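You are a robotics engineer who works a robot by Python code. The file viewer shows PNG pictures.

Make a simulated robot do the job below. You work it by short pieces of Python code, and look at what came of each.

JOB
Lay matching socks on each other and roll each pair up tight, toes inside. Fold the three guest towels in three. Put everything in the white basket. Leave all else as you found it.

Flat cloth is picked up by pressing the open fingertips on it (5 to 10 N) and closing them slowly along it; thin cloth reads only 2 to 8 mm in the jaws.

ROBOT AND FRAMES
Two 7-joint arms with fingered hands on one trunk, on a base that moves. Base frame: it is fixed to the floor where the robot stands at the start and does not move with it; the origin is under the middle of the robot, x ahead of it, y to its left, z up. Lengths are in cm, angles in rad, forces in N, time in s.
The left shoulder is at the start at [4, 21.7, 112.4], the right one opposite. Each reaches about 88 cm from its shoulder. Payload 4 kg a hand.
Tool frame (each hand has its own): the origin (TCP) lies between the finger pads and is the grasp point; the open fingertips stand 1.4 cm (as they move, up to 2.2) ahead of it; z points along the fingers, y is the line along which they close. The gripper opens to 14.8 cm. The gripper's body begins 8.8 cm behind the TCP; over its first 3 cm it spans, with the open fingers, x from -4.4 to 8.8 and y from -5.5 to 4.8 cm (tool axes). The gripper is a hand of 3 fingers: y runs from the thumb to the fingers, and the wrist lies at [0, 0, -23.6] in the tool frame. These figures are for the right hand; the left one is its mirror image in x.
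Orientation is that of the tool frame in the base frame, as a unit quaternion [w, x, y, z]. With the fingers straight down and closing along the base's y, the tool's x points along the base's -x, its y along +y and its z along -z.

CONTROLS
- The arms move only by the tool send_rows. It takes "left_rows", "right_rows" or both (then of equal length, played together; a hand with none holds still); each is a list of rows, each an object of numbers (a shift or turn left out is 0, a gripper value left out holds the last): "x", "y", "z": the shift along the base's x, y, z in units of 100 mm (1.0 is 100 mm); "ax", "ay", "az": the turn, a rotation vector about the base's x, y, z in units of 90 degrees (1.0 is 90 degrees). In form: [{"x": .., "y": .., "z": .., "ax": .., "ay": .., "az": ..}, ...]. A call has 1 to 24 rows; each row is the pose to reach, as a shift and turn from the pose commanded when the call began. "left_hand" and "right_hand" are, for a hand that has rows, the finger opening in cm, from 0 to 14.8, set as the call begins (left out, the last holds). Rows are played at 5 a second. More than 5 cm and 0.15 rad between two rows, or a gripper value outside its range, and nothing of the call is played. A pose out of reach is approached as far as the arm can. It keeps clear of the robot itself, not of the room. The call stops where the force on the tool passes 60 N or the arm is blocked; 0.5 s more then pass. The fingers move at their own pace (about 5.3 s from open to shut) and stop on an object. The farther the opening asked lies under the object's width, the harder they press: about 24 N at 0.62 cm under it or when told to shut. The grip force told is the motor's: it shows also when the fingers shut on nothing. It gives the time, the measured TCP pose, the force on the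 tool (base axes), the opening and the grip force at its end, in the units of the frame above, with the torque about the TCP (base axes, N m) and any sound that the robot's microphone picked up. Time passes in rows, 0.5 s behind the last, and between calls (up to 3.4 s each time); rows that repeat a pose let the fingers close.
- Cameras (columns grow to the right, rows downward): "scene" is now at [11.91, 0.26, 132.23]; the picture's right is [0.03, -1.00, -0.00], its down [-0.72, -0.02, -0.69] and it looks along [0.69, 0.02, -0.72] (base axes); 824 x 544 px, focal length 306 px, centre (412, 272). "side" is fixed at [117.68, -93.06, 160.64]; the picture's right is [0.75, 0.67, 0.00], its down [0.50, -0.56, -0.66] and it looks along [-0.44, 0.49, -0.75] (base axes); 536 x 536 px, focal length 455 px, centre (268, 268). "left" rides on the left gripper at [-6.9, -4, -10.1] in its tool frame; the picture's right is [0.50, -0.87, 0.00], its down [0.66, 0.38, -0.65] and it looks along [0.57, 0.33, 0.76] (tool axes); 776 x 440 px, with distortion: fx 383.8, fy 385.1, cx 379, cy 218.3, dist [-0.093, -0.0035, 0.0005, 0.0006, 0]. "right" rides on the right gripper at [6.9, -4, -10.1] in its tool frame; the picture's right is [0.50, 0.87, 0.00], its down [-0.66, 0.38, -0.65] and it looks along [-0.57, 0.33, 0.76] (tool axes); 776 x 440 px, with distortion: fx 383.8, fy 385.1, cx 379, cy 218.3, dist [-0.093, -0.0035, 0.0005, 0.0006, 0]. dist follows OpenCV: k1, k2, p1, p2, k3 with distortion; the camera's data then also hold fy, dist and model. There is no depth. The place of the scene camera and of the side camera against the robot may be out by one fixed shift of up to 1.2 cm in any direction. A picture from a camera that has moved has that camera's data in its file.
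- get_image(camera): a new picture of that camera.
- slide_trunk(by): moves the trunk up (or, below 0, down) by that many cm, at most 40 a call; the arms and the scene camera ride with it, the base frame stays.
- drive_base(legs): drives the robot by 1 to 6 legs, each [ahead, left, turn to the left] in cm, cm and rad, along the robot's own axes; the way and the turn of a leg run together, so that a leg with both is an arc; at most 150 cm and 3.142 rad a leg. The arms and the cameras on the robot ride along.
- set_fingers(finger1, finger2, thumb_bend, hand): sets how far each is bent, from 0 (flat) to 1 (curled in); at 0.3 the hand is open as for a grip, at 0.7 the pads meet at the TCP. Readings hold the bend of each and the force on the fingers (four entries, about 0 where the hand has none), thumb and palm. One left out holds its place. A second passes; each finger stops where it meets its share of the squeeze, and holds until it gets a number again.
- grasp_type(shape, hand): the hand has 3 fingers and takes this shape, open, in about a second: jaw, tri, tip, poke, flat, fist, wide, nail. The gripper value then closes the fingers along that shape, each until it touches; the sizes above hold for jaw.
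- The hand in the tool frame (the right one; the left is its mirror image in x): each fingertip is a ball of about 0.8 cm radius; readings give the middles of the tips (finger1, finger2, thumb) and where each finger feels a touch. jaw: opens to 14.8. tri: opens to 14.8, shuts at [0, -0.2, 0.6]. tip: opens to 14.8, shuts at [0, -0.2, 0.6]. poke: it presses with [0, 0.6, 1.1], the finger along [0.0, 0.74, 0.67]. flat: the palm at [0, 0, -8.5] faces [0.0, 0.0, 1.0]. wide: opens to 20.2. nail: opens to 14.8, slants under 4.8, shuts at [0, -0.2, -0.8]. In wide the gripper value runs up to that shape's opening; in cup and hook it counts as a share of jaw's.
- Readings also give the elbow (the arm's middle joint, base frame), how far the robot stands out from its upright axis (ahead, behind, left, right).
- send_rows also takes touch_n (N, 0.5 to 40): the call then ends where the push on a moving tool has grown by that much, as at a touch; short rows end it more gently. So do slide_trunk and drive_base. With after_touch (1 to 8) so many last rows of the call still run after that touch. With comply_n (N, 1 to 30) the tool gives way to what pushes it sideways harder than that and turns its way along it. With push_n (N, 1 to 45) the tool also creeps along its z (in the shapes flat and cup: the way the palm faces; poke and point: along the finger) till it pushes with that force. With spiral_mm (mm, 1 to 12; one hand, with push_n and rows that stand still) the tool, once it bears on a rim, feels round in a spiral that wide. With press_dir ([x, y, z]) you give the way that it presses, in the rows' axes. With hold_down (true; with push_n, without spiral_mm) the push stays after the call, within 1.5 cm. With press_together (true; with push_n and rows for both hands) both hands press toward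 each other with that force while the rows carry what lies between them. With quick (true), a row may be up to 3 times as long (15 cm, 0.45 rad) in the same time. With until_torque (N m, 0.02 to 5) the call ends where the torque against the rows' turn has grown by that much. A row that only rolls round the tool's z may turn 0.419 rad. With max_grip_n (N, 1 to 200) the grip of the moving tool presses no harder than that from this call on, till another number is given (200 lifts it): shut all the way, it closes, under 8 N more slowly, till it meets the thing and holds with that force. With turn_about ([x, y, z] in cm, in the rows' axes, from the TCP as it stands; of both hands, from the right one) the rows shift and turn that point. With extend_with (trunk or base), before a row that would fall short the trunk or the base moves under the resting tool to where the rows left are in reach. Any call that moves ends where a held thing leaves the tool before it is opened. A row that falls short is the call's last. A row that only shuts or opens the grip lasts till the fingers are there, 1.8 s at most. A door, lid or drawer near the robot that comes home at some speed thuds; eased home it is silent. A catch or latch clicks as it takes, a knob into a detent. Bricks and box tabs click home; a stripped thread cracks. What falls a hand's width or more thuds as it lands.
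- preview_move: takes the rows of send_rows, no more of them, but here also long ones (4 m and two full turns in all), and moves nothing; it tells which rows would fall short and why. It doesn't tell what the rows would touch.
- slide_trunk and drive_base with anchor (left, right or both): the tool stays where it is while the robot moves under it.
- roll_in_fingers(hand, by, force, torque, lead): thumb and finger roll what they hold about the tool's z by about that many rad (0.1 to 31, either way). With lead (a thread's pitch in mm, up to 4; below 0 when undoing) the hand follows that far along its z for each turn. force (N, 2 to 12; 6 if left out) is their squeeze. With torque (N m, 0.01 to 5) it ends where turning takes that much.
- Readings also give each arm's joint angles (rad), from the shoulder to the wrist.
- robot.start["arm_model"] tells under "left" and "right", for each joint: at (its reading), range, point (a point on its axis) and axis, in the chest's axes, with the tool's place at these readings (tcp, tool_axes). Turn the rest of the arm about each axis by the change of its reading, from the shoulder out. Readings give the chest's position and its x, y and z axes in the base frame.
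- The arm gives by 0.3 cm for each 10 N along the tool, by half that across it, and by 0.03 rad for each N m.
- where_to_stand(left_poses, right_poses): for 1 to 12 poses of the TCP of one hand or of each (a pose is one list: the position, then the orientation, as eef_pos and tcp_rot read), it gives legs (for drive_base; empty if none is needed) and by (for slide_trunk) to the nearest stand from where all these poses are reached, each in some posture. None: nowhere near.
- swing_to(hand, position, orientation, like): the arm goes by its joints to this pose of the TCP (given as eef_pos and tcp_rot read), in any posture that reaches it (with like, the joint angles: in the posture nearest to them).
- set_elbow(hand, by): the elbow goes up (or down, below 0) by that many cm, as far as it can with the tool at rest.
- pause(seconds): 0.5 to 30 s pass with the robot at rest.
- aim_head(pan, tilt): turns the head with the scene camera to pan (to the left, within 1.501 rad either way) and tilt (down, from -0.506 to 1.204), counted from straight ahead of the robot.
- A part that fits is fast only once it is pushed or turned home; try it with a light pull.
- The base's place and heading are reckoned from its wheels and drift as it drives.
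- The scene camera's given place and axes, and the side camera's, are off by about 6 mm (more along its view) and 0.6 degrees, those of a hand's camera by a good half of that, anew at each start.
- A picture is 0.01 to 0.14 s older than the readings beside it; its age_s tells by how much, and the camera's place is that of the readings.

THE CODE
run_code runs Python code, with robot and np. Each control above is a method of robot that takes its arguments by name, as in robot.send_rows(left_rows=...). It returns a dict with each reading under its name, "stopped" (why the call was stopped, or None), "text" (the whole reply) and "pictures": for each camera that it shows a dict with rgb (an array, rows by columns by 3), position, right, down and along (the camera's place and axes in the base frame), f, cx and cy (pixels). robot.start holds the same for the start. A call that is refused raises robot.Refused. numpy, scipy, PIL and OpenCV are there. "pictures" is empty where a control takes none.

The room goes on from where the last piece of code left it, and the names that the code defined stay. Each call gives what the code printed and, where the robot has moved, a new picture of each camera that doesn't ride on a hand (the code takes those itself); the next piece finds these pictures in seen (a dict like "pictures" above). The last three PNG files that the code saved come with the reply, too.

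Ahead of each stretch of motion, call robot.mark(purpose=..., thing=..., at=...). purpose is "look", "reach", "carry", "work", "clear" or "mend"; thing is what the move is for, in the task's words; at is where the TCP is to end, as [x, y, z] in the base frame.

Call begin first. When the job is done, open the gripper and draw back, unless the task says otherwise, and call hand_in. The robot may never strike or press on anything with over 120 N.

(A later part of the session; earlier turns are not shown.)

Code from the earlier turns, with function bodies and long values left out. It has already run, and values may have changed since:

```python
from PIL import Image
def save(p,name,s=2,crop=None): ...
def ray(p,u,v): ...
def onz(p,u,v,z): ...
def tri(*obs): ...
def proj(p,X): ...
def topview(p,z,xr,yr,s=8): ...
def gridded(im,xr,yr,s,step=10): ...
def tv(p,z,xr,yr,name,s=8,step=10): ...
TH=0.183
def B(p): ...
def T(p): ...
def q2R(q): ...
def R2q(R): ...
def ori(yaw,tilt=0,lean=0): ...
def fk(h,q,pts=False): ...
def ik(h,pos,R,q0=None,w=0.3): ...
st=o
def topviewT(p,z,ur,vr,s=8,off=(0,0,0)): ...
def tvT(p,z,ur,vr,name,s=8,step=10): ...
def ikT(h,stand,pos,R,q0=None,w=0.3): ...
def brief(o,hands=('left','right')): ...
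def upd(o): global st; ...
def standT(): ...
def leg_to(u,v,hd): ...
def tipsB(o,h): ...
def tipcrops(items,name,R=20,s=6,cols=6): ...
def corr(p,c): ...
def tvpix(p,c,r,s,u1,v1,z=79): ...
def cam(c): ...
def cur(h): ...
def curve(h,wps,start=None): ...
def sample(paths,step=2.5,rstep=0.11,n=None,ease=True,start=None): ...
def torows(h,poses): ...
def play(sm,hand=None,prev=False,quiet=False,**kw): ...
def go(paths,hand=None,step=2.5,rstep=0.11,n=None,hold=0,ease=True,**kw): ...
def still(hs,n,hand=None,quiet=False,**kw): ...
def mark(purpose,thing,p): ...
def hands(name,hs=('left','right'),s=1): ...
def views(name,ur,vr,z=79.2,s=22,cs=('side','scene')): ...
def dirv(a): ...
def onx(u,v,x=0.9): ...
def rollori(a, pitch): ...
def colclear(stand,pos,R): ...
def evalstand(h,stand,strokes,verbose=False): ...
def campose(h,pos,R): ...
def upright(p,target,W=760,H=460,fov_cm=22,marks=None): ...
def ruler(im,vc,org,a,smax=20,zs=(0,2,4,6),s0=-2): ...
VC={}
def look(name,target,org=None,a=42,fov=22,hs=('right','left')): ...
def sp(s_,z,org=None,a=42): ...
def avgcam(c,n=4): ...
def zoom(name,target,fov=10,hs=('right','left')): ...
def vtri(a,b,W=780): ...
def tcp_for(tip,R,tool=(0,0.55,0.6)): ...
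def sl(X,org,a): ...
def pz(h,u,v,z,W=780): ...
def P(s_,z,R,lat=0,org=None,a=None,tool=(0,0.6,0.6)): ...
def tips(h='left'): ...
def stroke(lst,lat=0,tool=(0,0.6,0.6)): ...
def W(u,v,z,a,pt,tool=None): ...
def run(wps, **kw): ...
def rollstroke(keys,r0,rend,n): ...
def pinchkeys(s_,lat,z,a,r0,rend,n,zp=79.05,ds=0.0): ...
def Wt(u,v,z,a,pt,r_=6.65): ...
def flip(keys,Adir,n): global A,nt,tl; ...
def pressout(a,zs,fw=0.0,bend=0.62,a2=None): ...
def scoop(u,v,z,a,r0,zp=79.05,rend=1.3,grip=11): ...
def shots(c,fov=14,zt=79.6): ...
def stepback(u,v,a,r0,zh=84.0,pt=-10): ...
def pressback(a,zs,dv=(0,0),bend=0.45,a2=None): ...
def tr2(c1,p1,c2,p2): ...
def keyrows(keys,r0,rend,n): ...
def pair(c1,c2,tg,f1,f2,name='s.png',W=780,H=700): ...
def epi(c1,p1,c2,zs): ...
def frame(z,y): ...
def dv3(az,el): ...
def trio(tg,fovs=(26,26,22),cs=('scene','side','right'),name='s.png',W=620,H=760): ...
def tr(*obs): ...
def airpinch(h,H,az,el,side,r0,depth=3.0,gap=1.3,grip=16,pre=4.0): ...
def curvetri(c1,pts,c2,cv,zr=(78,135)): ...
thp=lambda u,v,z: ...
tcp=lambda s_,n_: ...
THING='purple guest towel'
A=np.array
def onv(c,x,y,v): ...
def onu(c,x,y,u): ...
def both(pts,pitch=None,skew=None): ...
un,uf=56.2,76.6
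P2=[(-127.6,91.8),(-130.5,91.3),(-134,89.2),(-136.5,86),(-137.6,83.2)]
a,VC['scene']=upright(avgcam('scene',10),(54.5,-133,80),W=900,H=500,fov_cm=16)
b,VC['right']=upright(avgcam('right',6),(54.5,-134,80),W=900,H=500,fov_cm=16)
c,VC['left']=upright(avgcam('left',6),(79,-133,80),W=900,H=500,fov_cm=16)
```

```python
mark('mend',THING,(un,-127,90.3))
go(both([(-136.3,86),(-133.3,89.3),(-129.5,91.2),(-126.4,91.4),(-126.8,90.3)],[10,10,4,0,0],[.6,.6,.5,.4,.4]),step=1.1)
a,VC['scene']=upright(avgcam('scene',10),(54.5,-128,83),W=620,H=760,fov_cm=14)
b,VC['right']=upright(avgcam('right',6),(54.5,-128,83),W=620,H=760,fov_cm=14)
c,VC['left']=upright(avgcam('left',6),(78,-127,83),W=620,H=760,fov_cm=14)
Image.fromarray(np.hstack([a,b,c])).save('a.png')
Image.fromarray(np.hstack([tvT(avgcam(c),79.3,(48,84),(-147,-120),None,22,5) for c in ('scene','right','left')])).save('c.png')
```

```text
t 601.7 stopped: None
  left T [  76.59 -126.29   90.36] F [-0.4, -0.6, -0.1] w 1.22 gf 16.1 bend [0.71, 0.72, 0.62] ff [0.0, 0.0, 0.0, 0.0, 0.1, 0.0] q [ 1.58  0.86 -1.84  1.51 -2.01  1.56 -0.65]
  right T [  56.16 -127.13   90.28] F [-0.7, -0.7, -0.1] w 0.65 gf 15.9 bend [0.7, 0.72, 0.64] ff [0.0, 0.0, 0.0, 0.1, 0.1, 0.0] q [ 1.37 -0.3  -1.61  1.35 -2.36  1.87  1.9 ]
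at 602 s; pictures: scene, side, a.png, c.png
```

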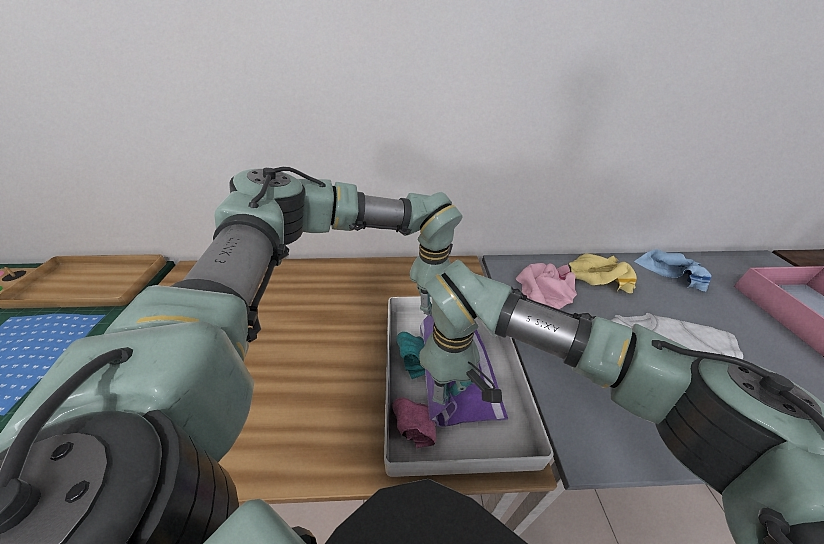

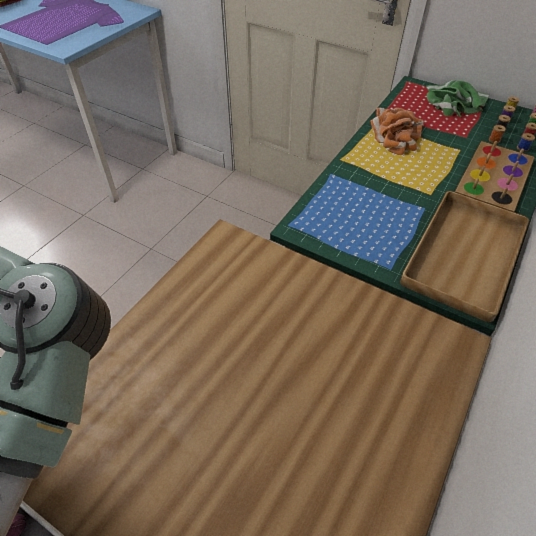

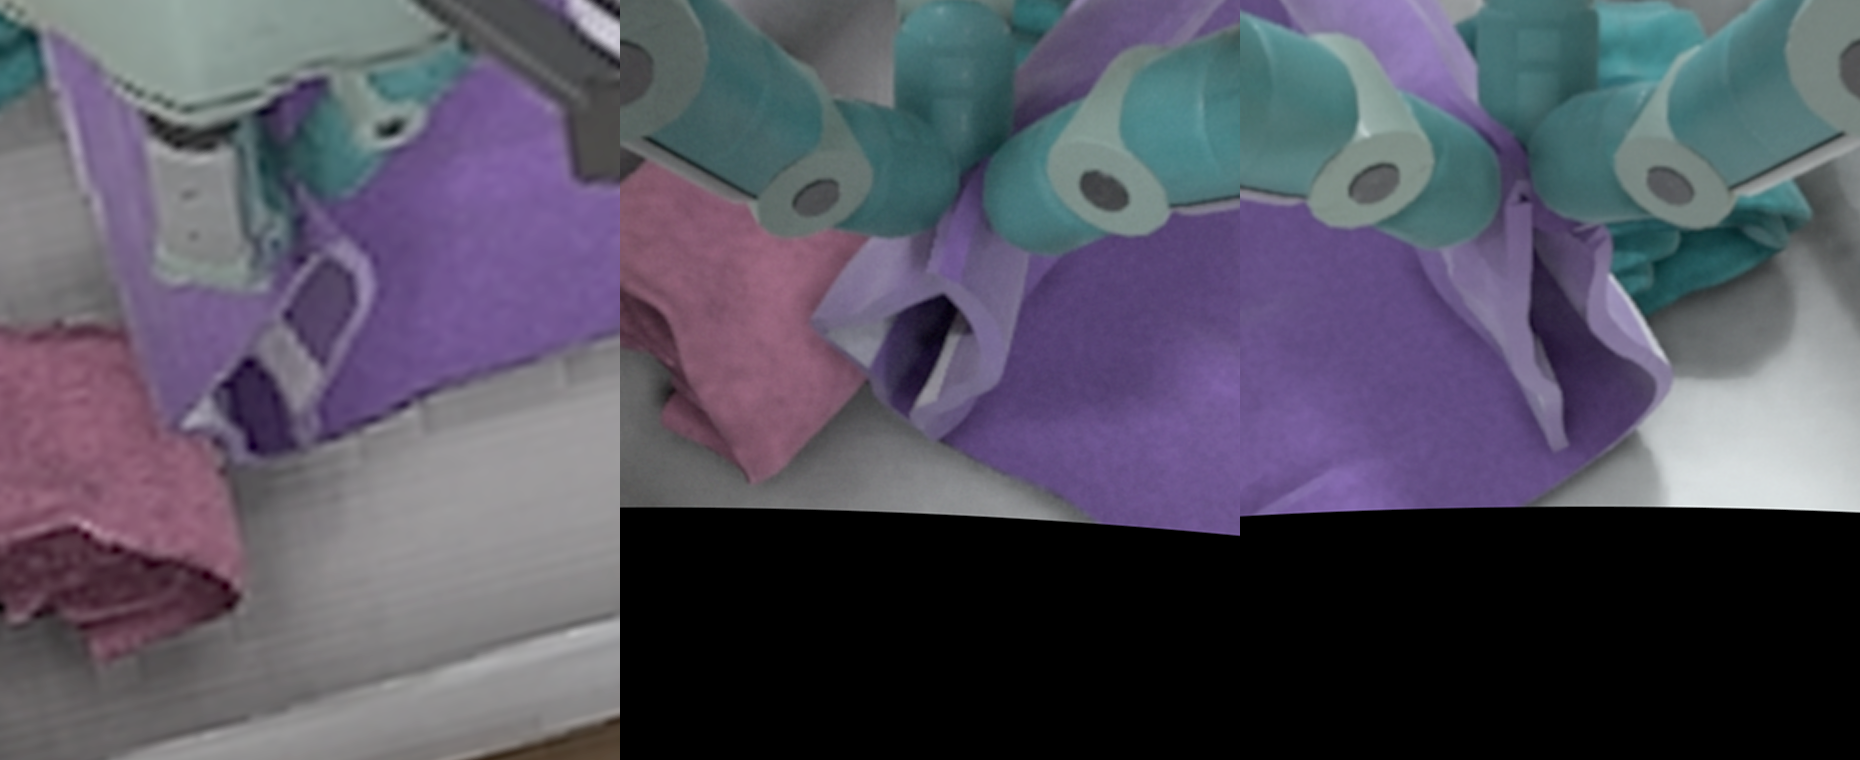

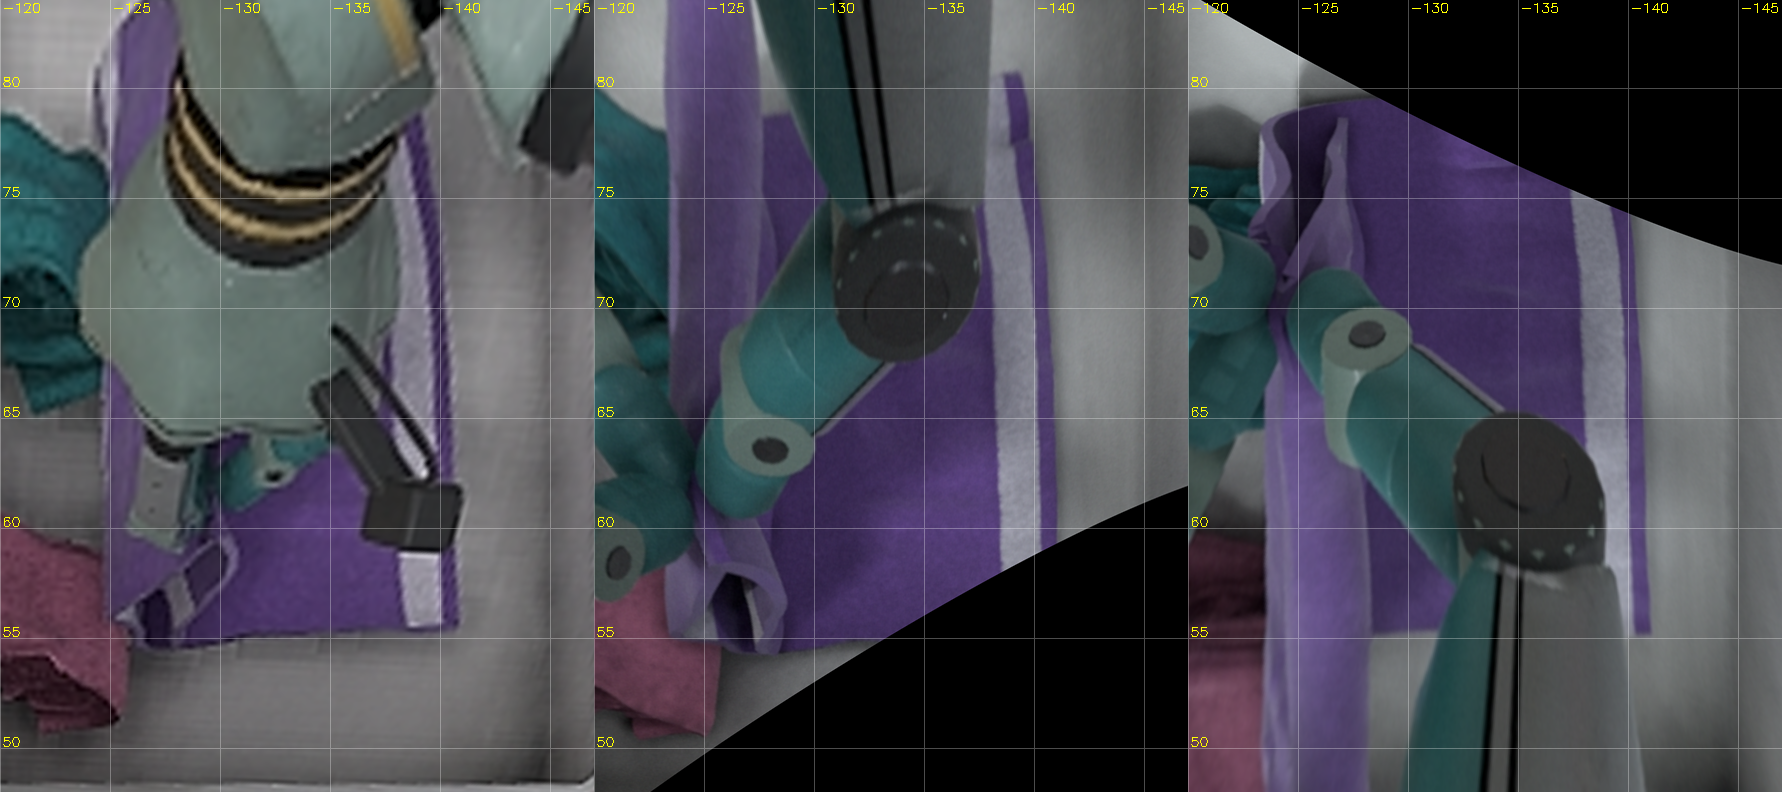

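```python
P2=[(-128.2,89.9),(-130.5,89.3),(-133.5,87.6),(-136.2,85),(-137.7,82.7)]
mark('work',THING,(un,-138.6,81.2))
go(both(P2,[2,5,9,8,2],[.4,.5,.6,.6,.6]),step=1.0,quiet=True)
go(both([(-138.0,81.2)],[0],[.6]),step=0.5,ease=False,touch_n=4)
a,VC['scene']=upright(avgcam('scene',10),(54.5,-133,80),W=900,H=500,fov_cm=18)
b,VC['right']=upright(avgcam('right',6),(54.5,-134,80),W=900,H=500,fov_cm=18)
c,VC['left']=upright(avgcam('left',6),(79,-133,80),W=900,H=500,fov_cm=18)
Image.fromarray(np.vstack([np.hstack([a,b]),np.hstack([c,np.clip(255*(c/255.)**0.55,0,255).astype(np.uint8)])])).save('a.png')
Image.fromarray(np.hstack([tvT(avgcam(c),79.8,(48,84),(-147,-120),None,22,5) for c in ('scene','right','left')])).save('c.png')
```

```text
t 607.1 stopped: None
  left T [  76.63 -137.41   81.22] F [-0.5, -0.4, 0.7] w 1.22 gf 15.8 bend [0.71, 0.72, 0.62] ff [0.0, 0.0, 0.0, 0.1, 0.0, 0.0] q [ 1.38  0.5  -1.8   1.05 -1.98  1.44 -0.67]
  right T [  56.24 -138.54   81.25] F [-0.9, -0.6, 0.3] w 0.65 gf 16.0 bend [0.7, 0.72, 0.64] ff [0.1, 0.1, 0.1, 0.0, 0.0, 0.0] q [ 1.25 -0.1  -1.67  1.27 -2.38  1.7   1.72]
at 607 s; pictures: scene, side, a.png, c.png
```

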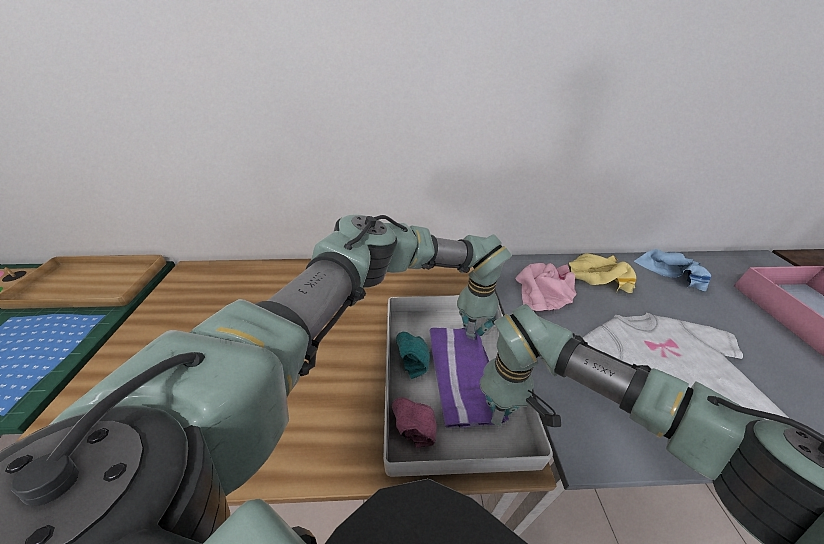

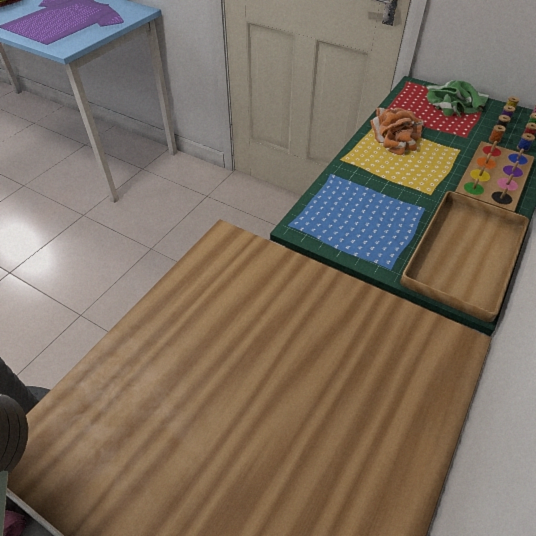

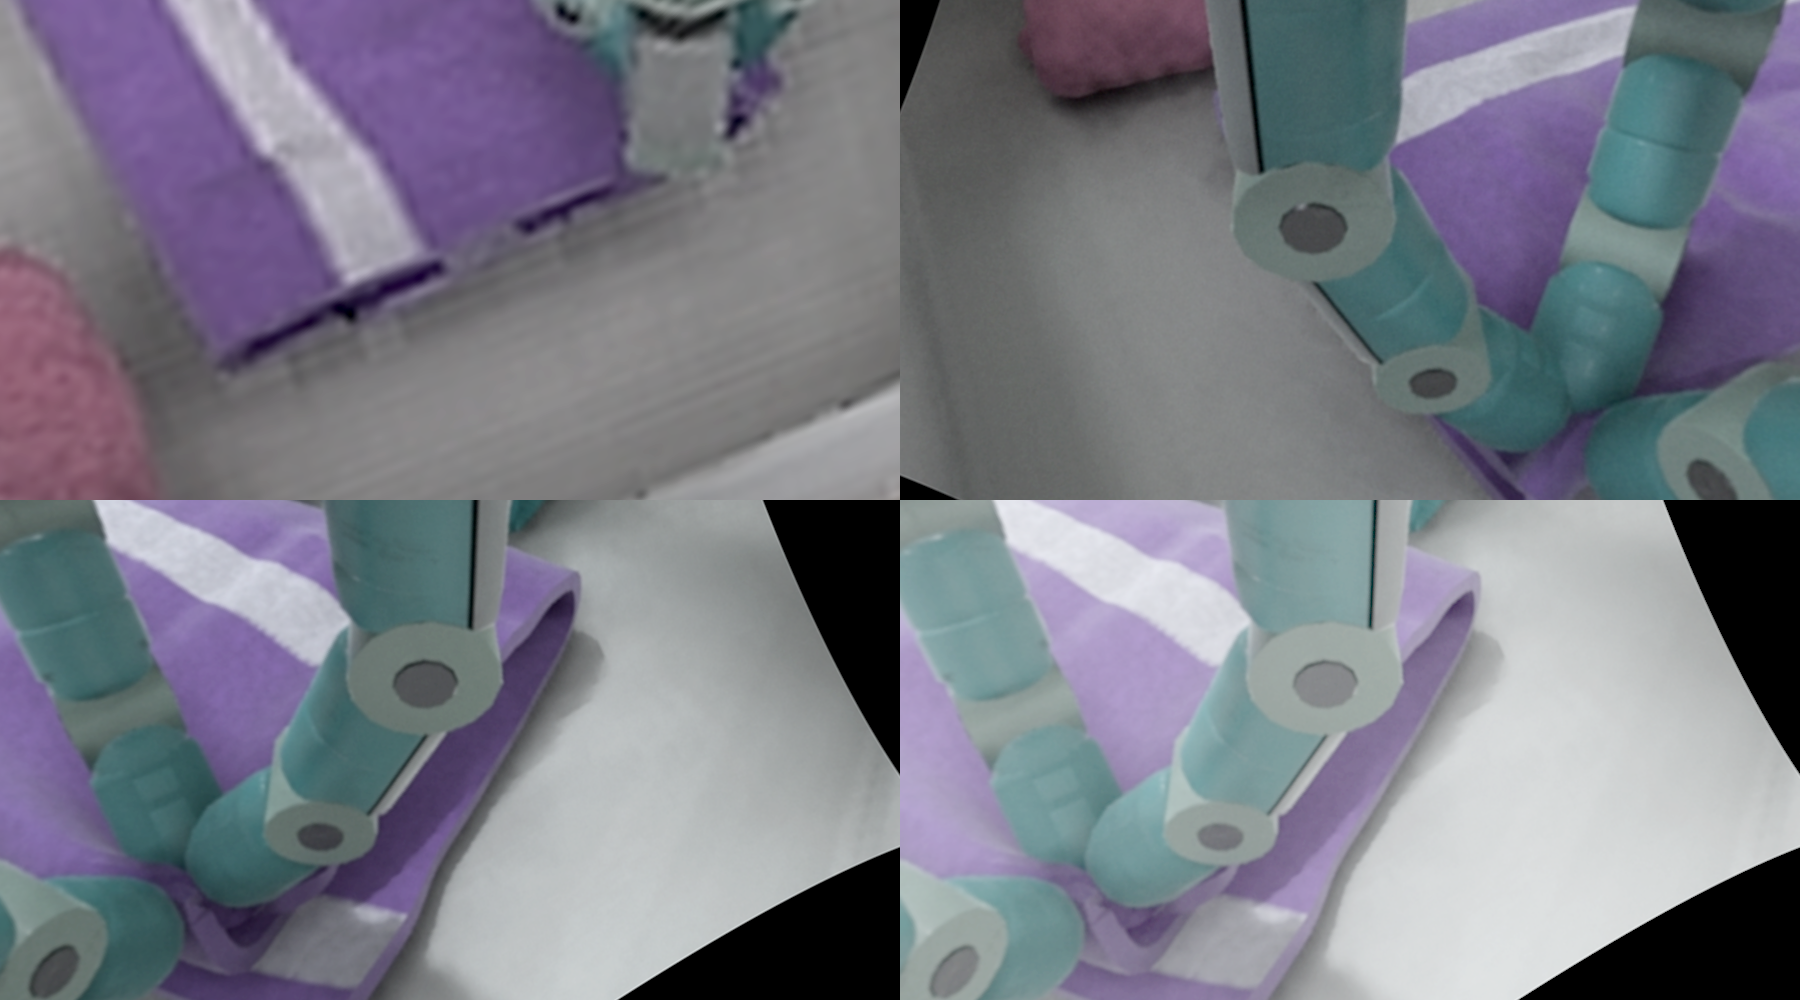

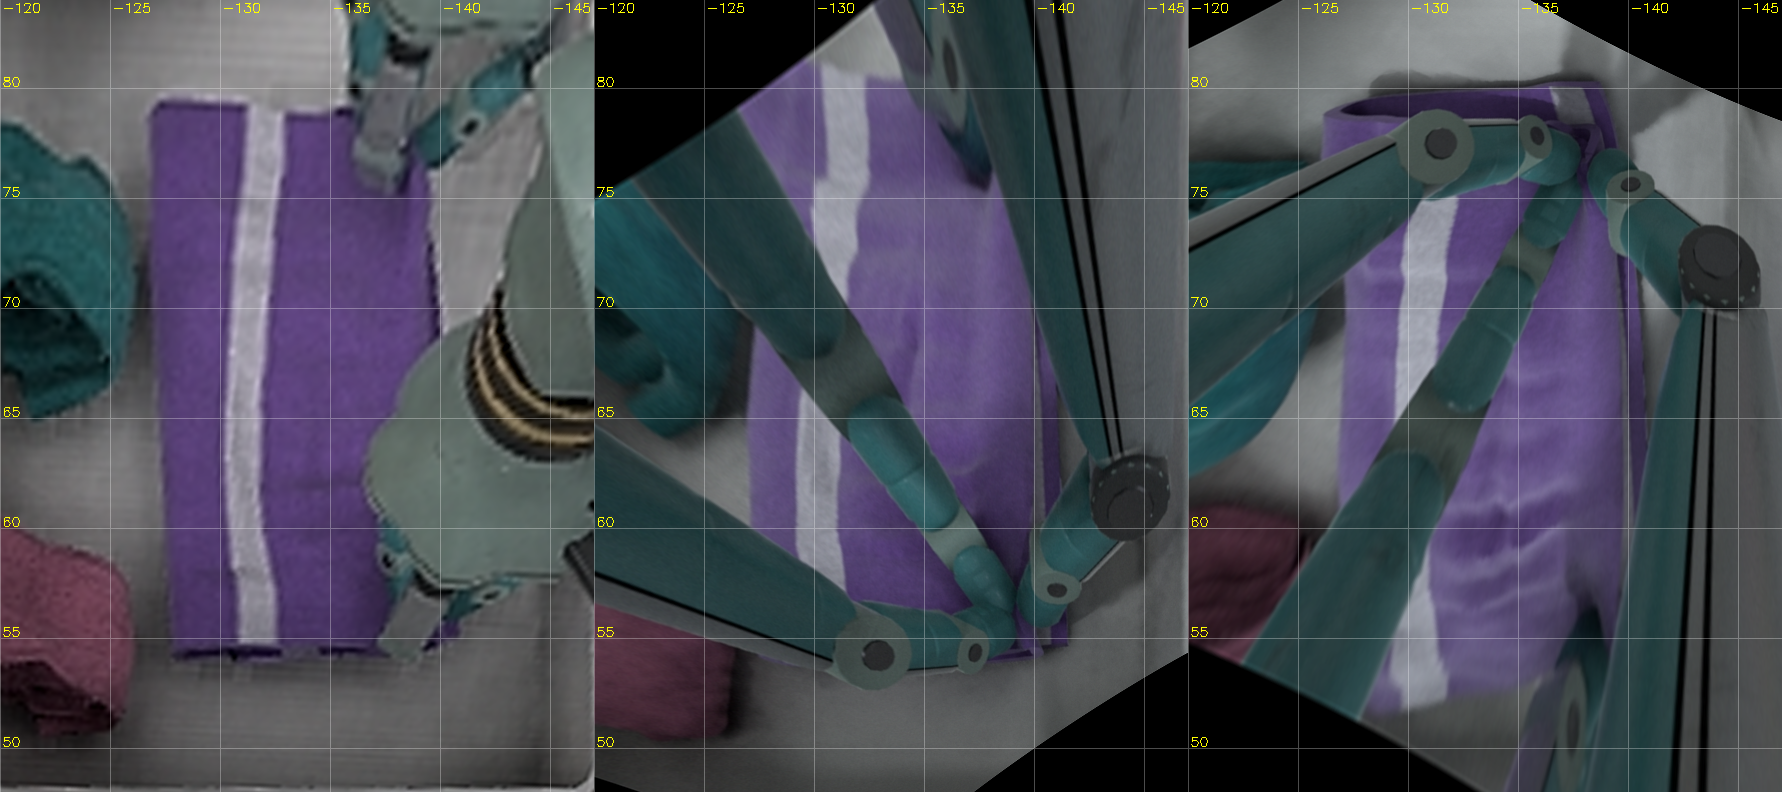

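```python
pl,Rl=cur('left');pr,Rr=cur('right')
dz=[0.1,0.25,0.5,0.9,1.6,2.8,4.4,6.2,8.0,9.6,10.6]
dv=[0,0,0,0,0,0.1,0.4,1.0,2.0,3.2,4.2]
mark('clear',THING,pr+[0,4.2,10.6])
play({'left':[(pl+[0,b,a],Rl) for a,b in zip(dz,dv)],'right':[(pr+[0,b,a],Rr) for a,b in zip(dz,dv)]},hand={'left':3.2,'right':3.0})
Image.fromarray(np.hstack([tvT(avgcam(c),79.8,(48,84),(-147,-120),None,22,5) for c in ('scene','right','left')])).save('c.png')
trio((66,-134,80),(36,30,30),cs=('scene','right','left'))
```

```text
t 610.0 stopped: None
  left T [  76.64 -133.21   91.75] F [-0.1, -0.8, -0.8] w 3.09 gf 0.1 bend [0.61, 0.61, 0.62] ff [0.1, 0.0, 0.1, 0.0, 0.1, 0.0] q [ 1.59  0.68 -1.83  1.34 -1.98  1.6  -0.65]
  right T [  56.22 -134.4    91.73] F [-0.8, -0.8, -0.8] w 3.09 gf 0.1 bend [0.62, 0.61, 0.61] ff [0.0, 0.0, 0.0, 0.0, 0.0, 0.1] q [ 1.43 -0.16 -1.6   1.4  -2.3   1.87  1.79]
at 610 s; pictures: scene, side, c.png, s.png
```

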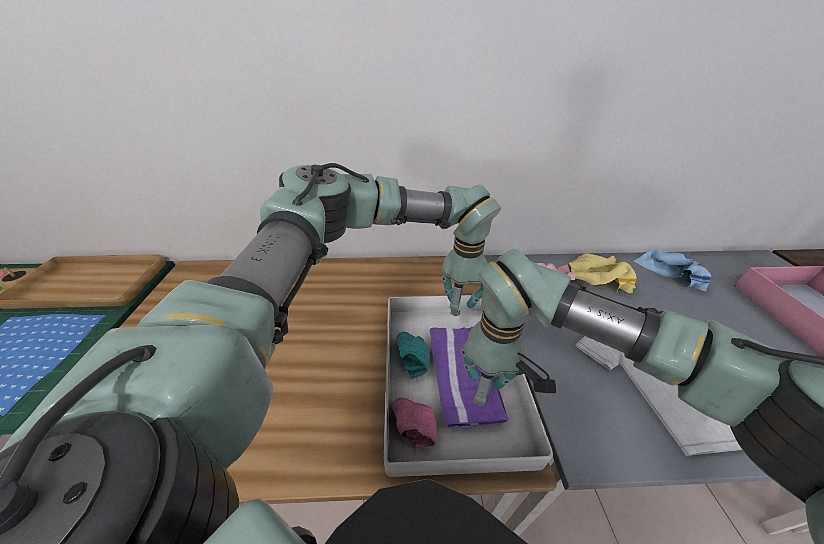

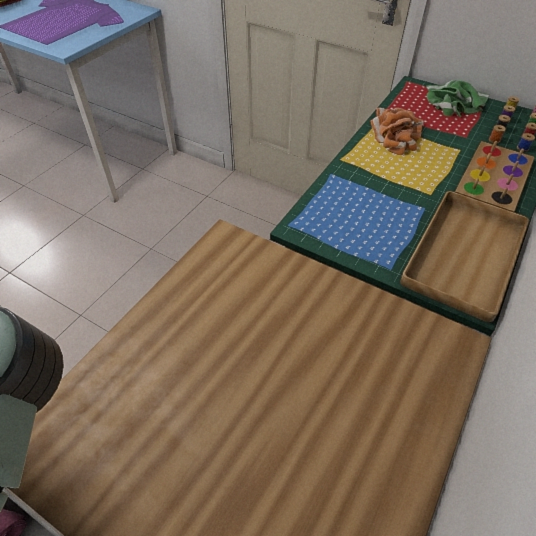

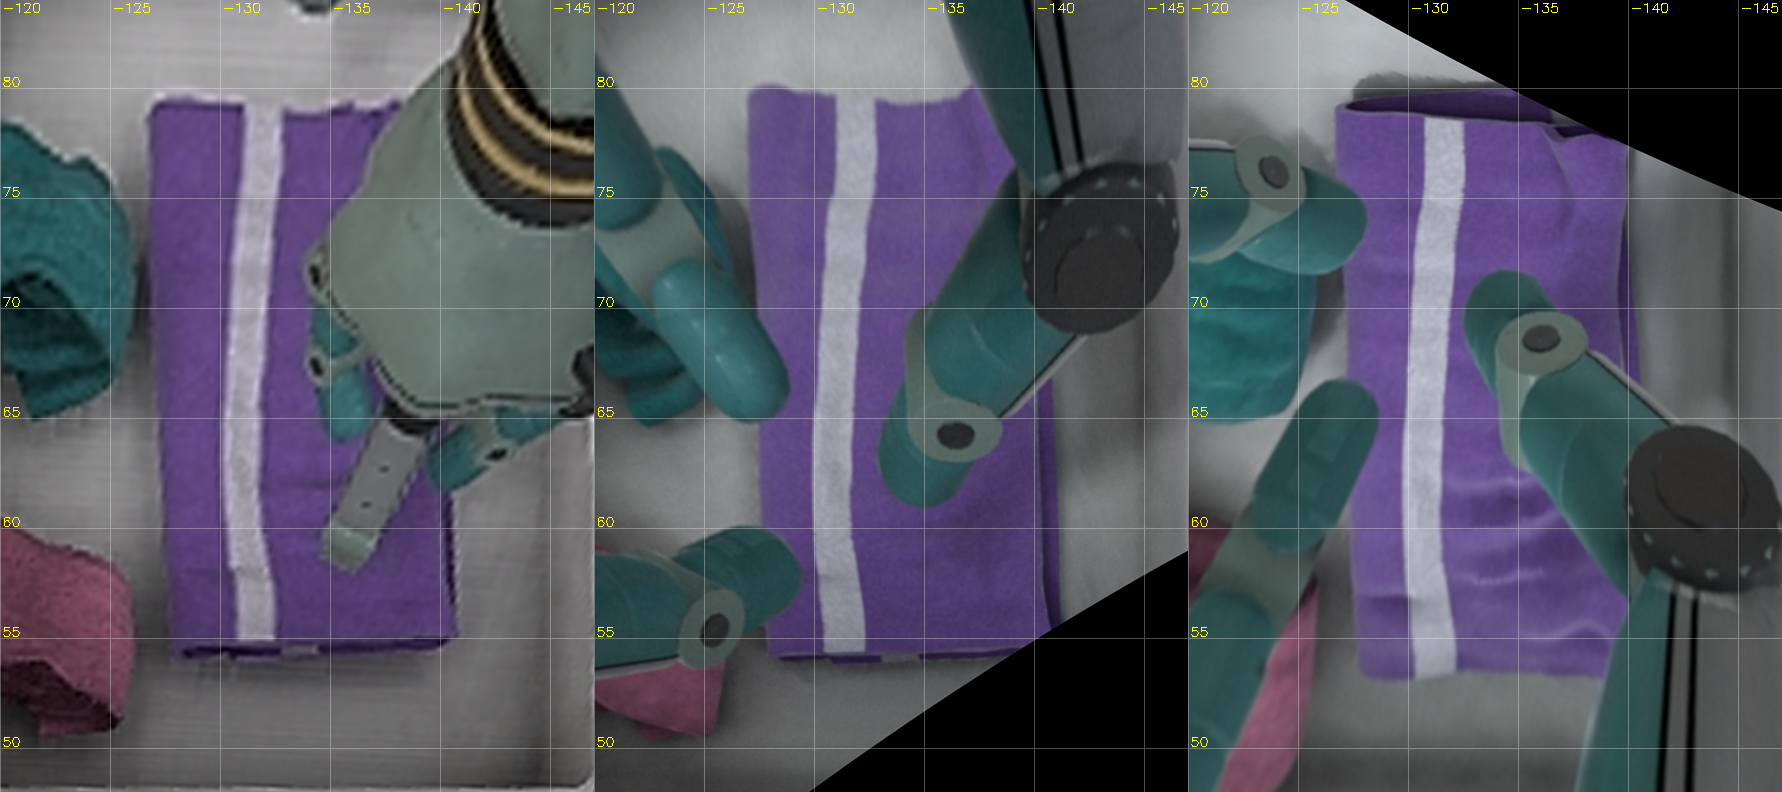

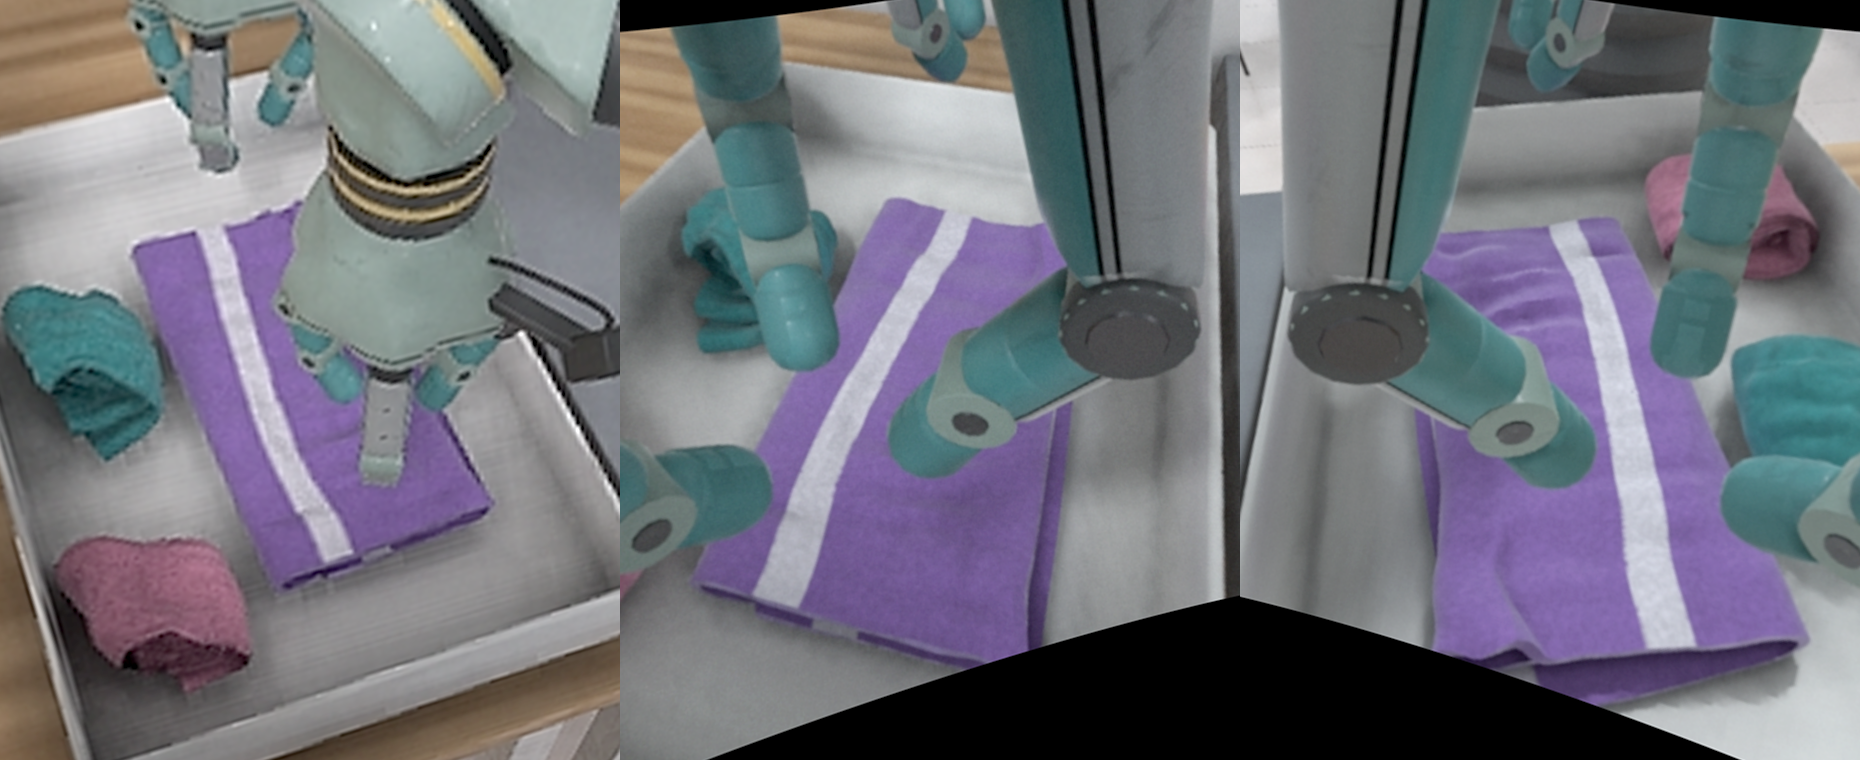

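```python
print(st['stands out'])
def legs_to(*tg):
    global st
    keep=st['robot x, y, heading'];out=[]
    for u,v,hd in tg:
        out.append(leg_to(u,v,hd));b=B([u,v,0]);st['robot x, y, heading']=[b[0],b[1],TH+np.radians(hd)]
    st['robot x, y, heading']=keep
    return out
THING='orange guest towel'
lg=legs_to((12.5,-42,-39.1),(14,2,-15));print(lg)
mark('reach',THING,(77.7,14.4,91.7))
upd(robot.drive_base(legs=lg));brief(st);print(standT())
trio((66,19,81),(30,30,30),cs=('scene','right','left'))
```

```text
[69.0, 28.0, 50.0, 28.0]
[[-48.94799472734327, 58.824549333516096, 0.0005762624702170815], [-18.812246595525583, 40.16442470155734, 0.4206243497306335]]
t 617.0 stopped: None
  left T [79.32 15.43 91.78] F [-0.2, -0.9, -0.1] w 3.09 gf 0.1 bend [0.61, 0.61, 0.62] ff [0.0, 0.1, 0.0, 0.0, 0.0, 0.0] q [ 1.59  0.69 -1.82  1.35 -1.98  1.6  -0.65]
  right T [61.24  5.86 91.77] F [0.0, -0.8, 0.2] w 3.09 gf 0.0 bend [0.62, 0.61, 0.61] ff [0.0, 0.0, 0.1, 0.0, 0.0, 0.1] q [ 1.43 -0.16 -1.6   1.4  -2.3   1.87  1.79]
(np.float64(15.74), np.float64(2.67), np.float64(-14.84), 121.91)
at 617 s; pictures: scene, side, s.png
```

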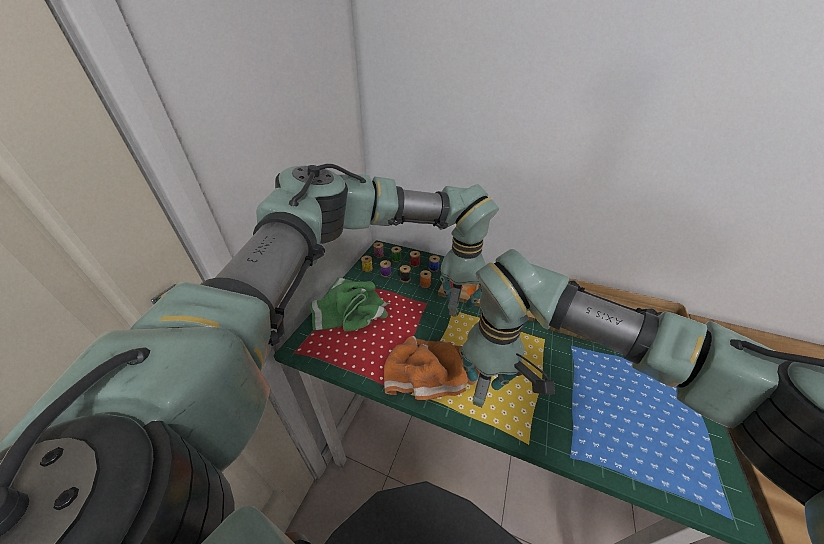

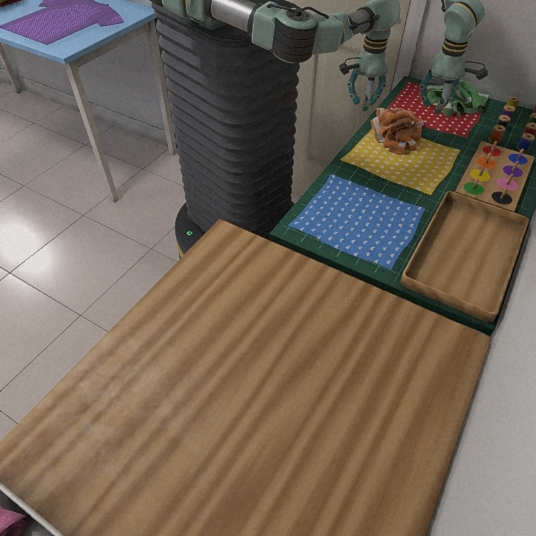

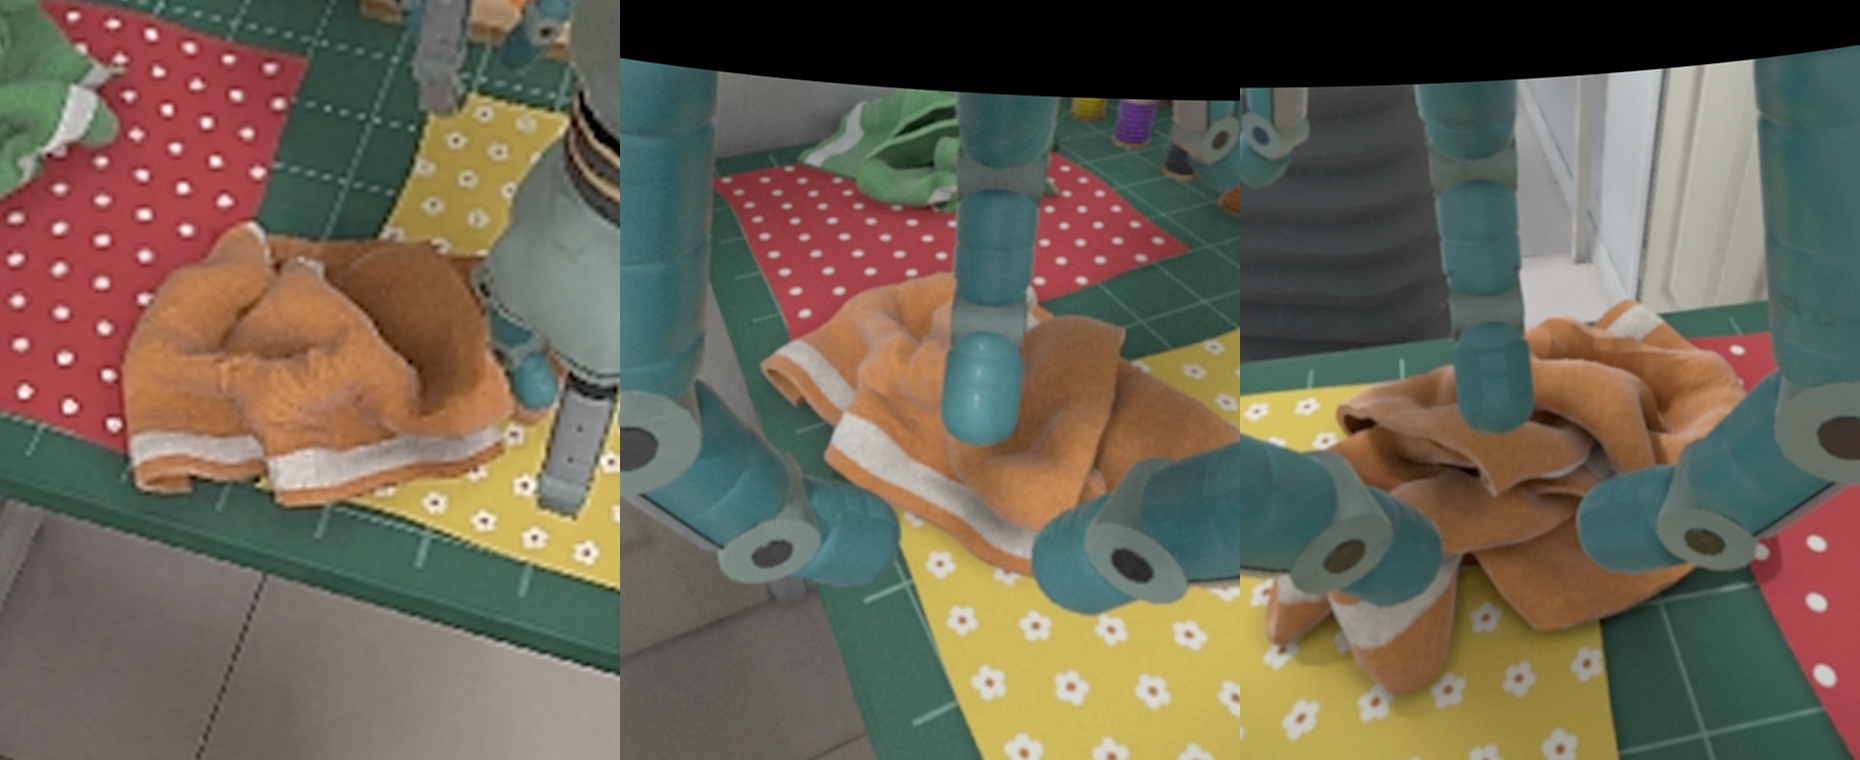

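```python
tg=(65,19,81)
a,VC['scene']=upright(avgcam('scene',10),tg,W=900,H=650,fov_cm=26)
b,VC['side']=upright(avgcam('side',12),tg,W=900,H=650,fov_cm=26)
c,VC['right']=upright(avgcam('right',4),tg,W=900,H=650,fov_cm=30)
d,VC['left']=upright(avgcam('left',4),tg,W=900,H=650,fov_cm=30)
Image.fromarray(np.vstack([np.hstack([a,b]),np.hstack([c,d])])).save('a.png')
Image.fromarray(np.hstack([tvT(avgcam(c),79.5,(54,78),(5,33),None,22,5) for c in ('scene','right','left')])).save('c.png')
```

```text
at 617 s; pictures: a.png, c.png
```

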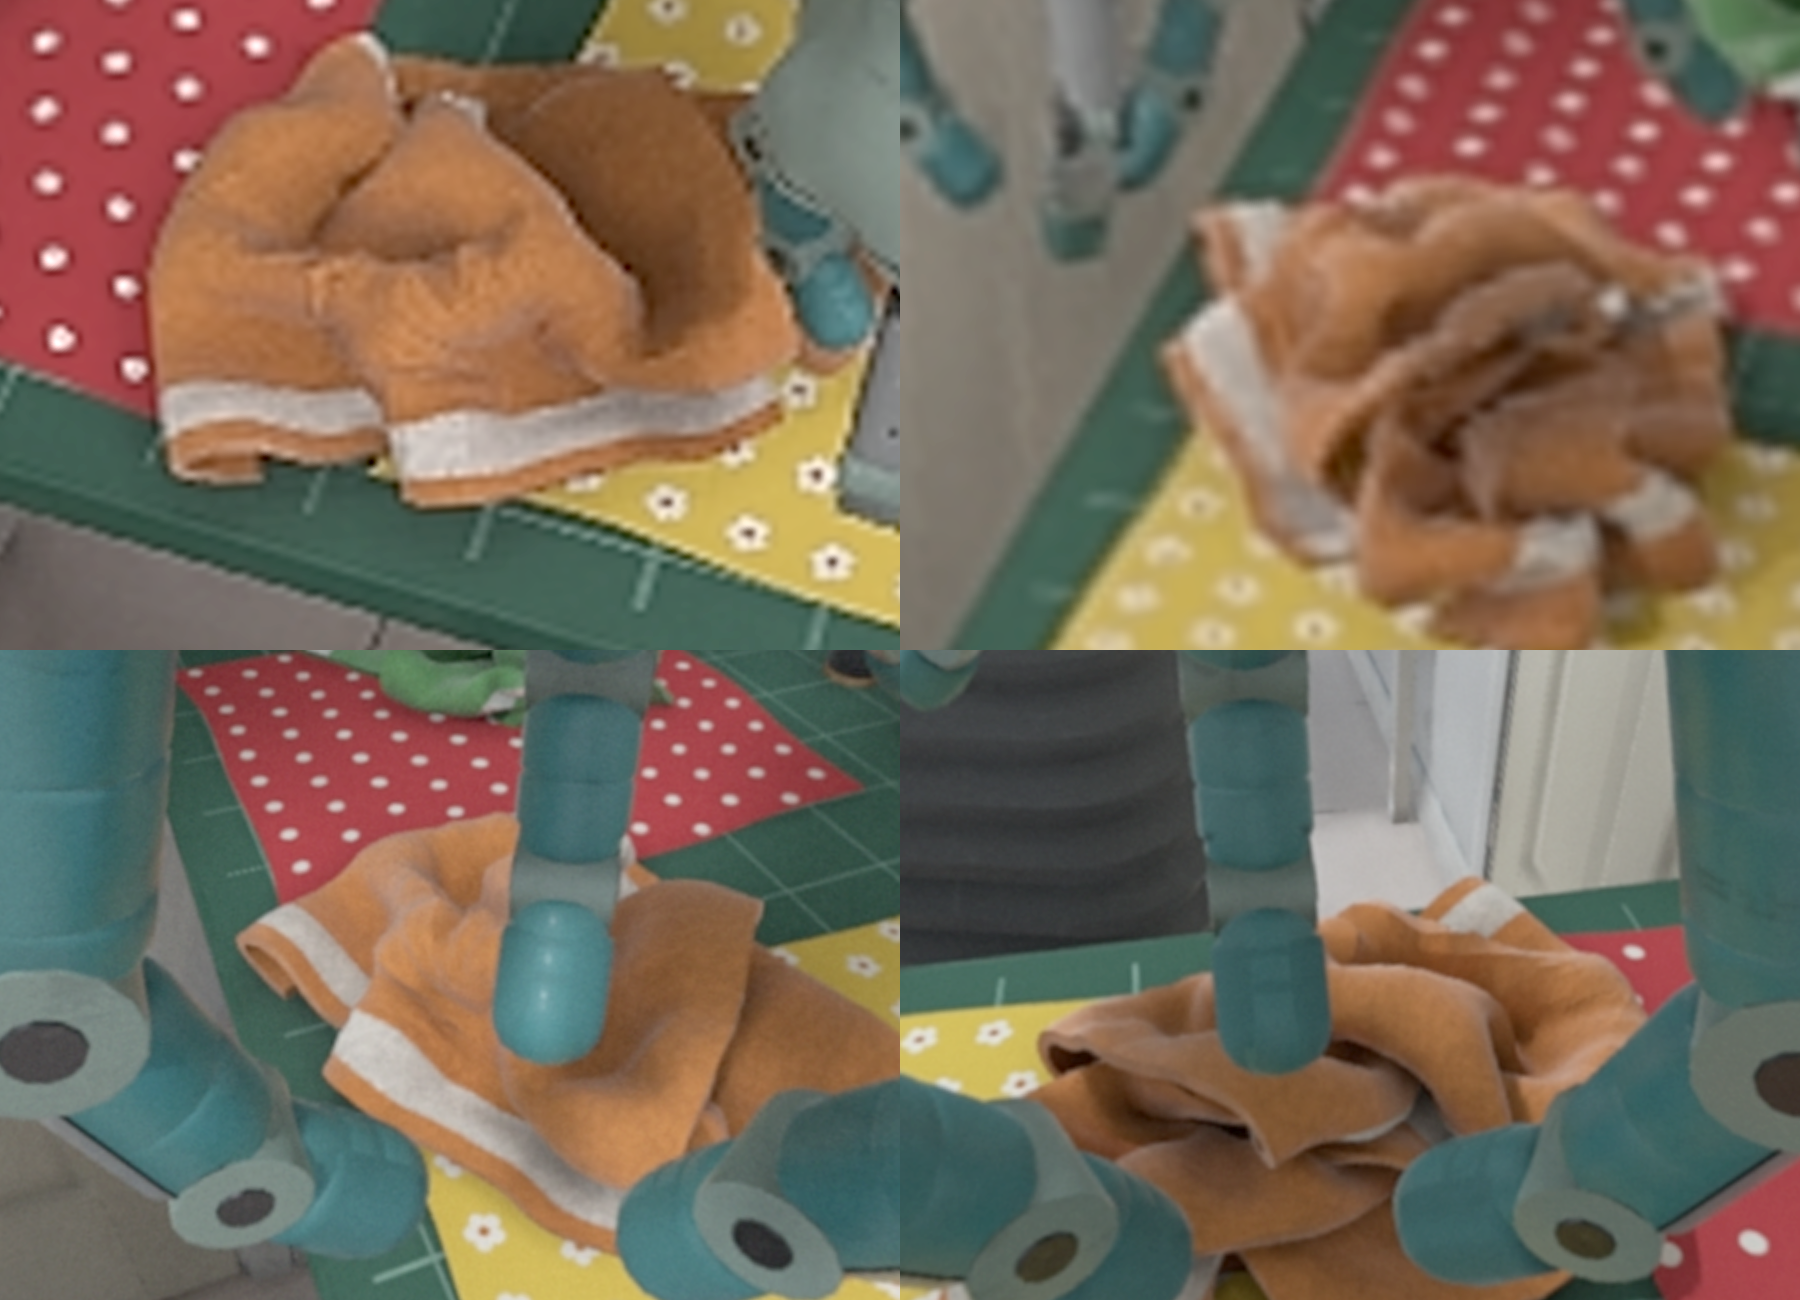

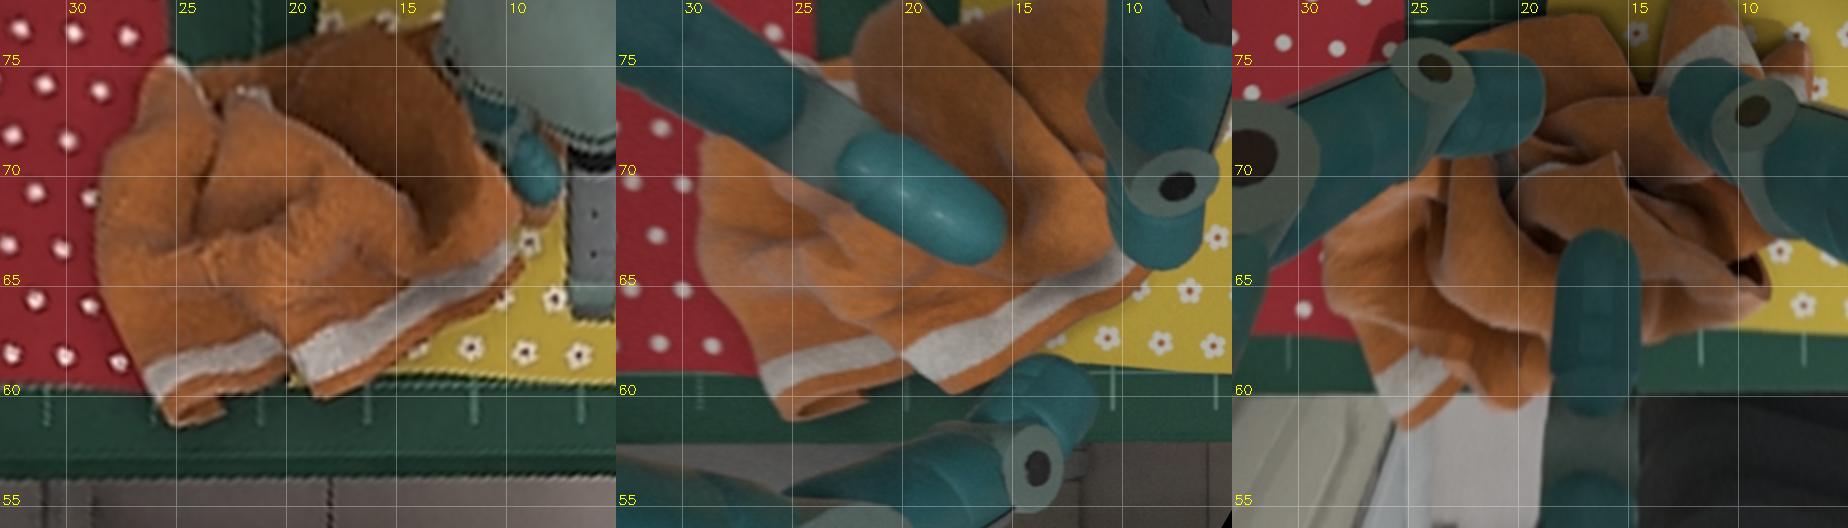

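```python
tg=(61,23,79.5)
trio(tg,(13,13,13),cs=('scene','right','left'))
```

```text
at 617 s; pictures: s.png
```

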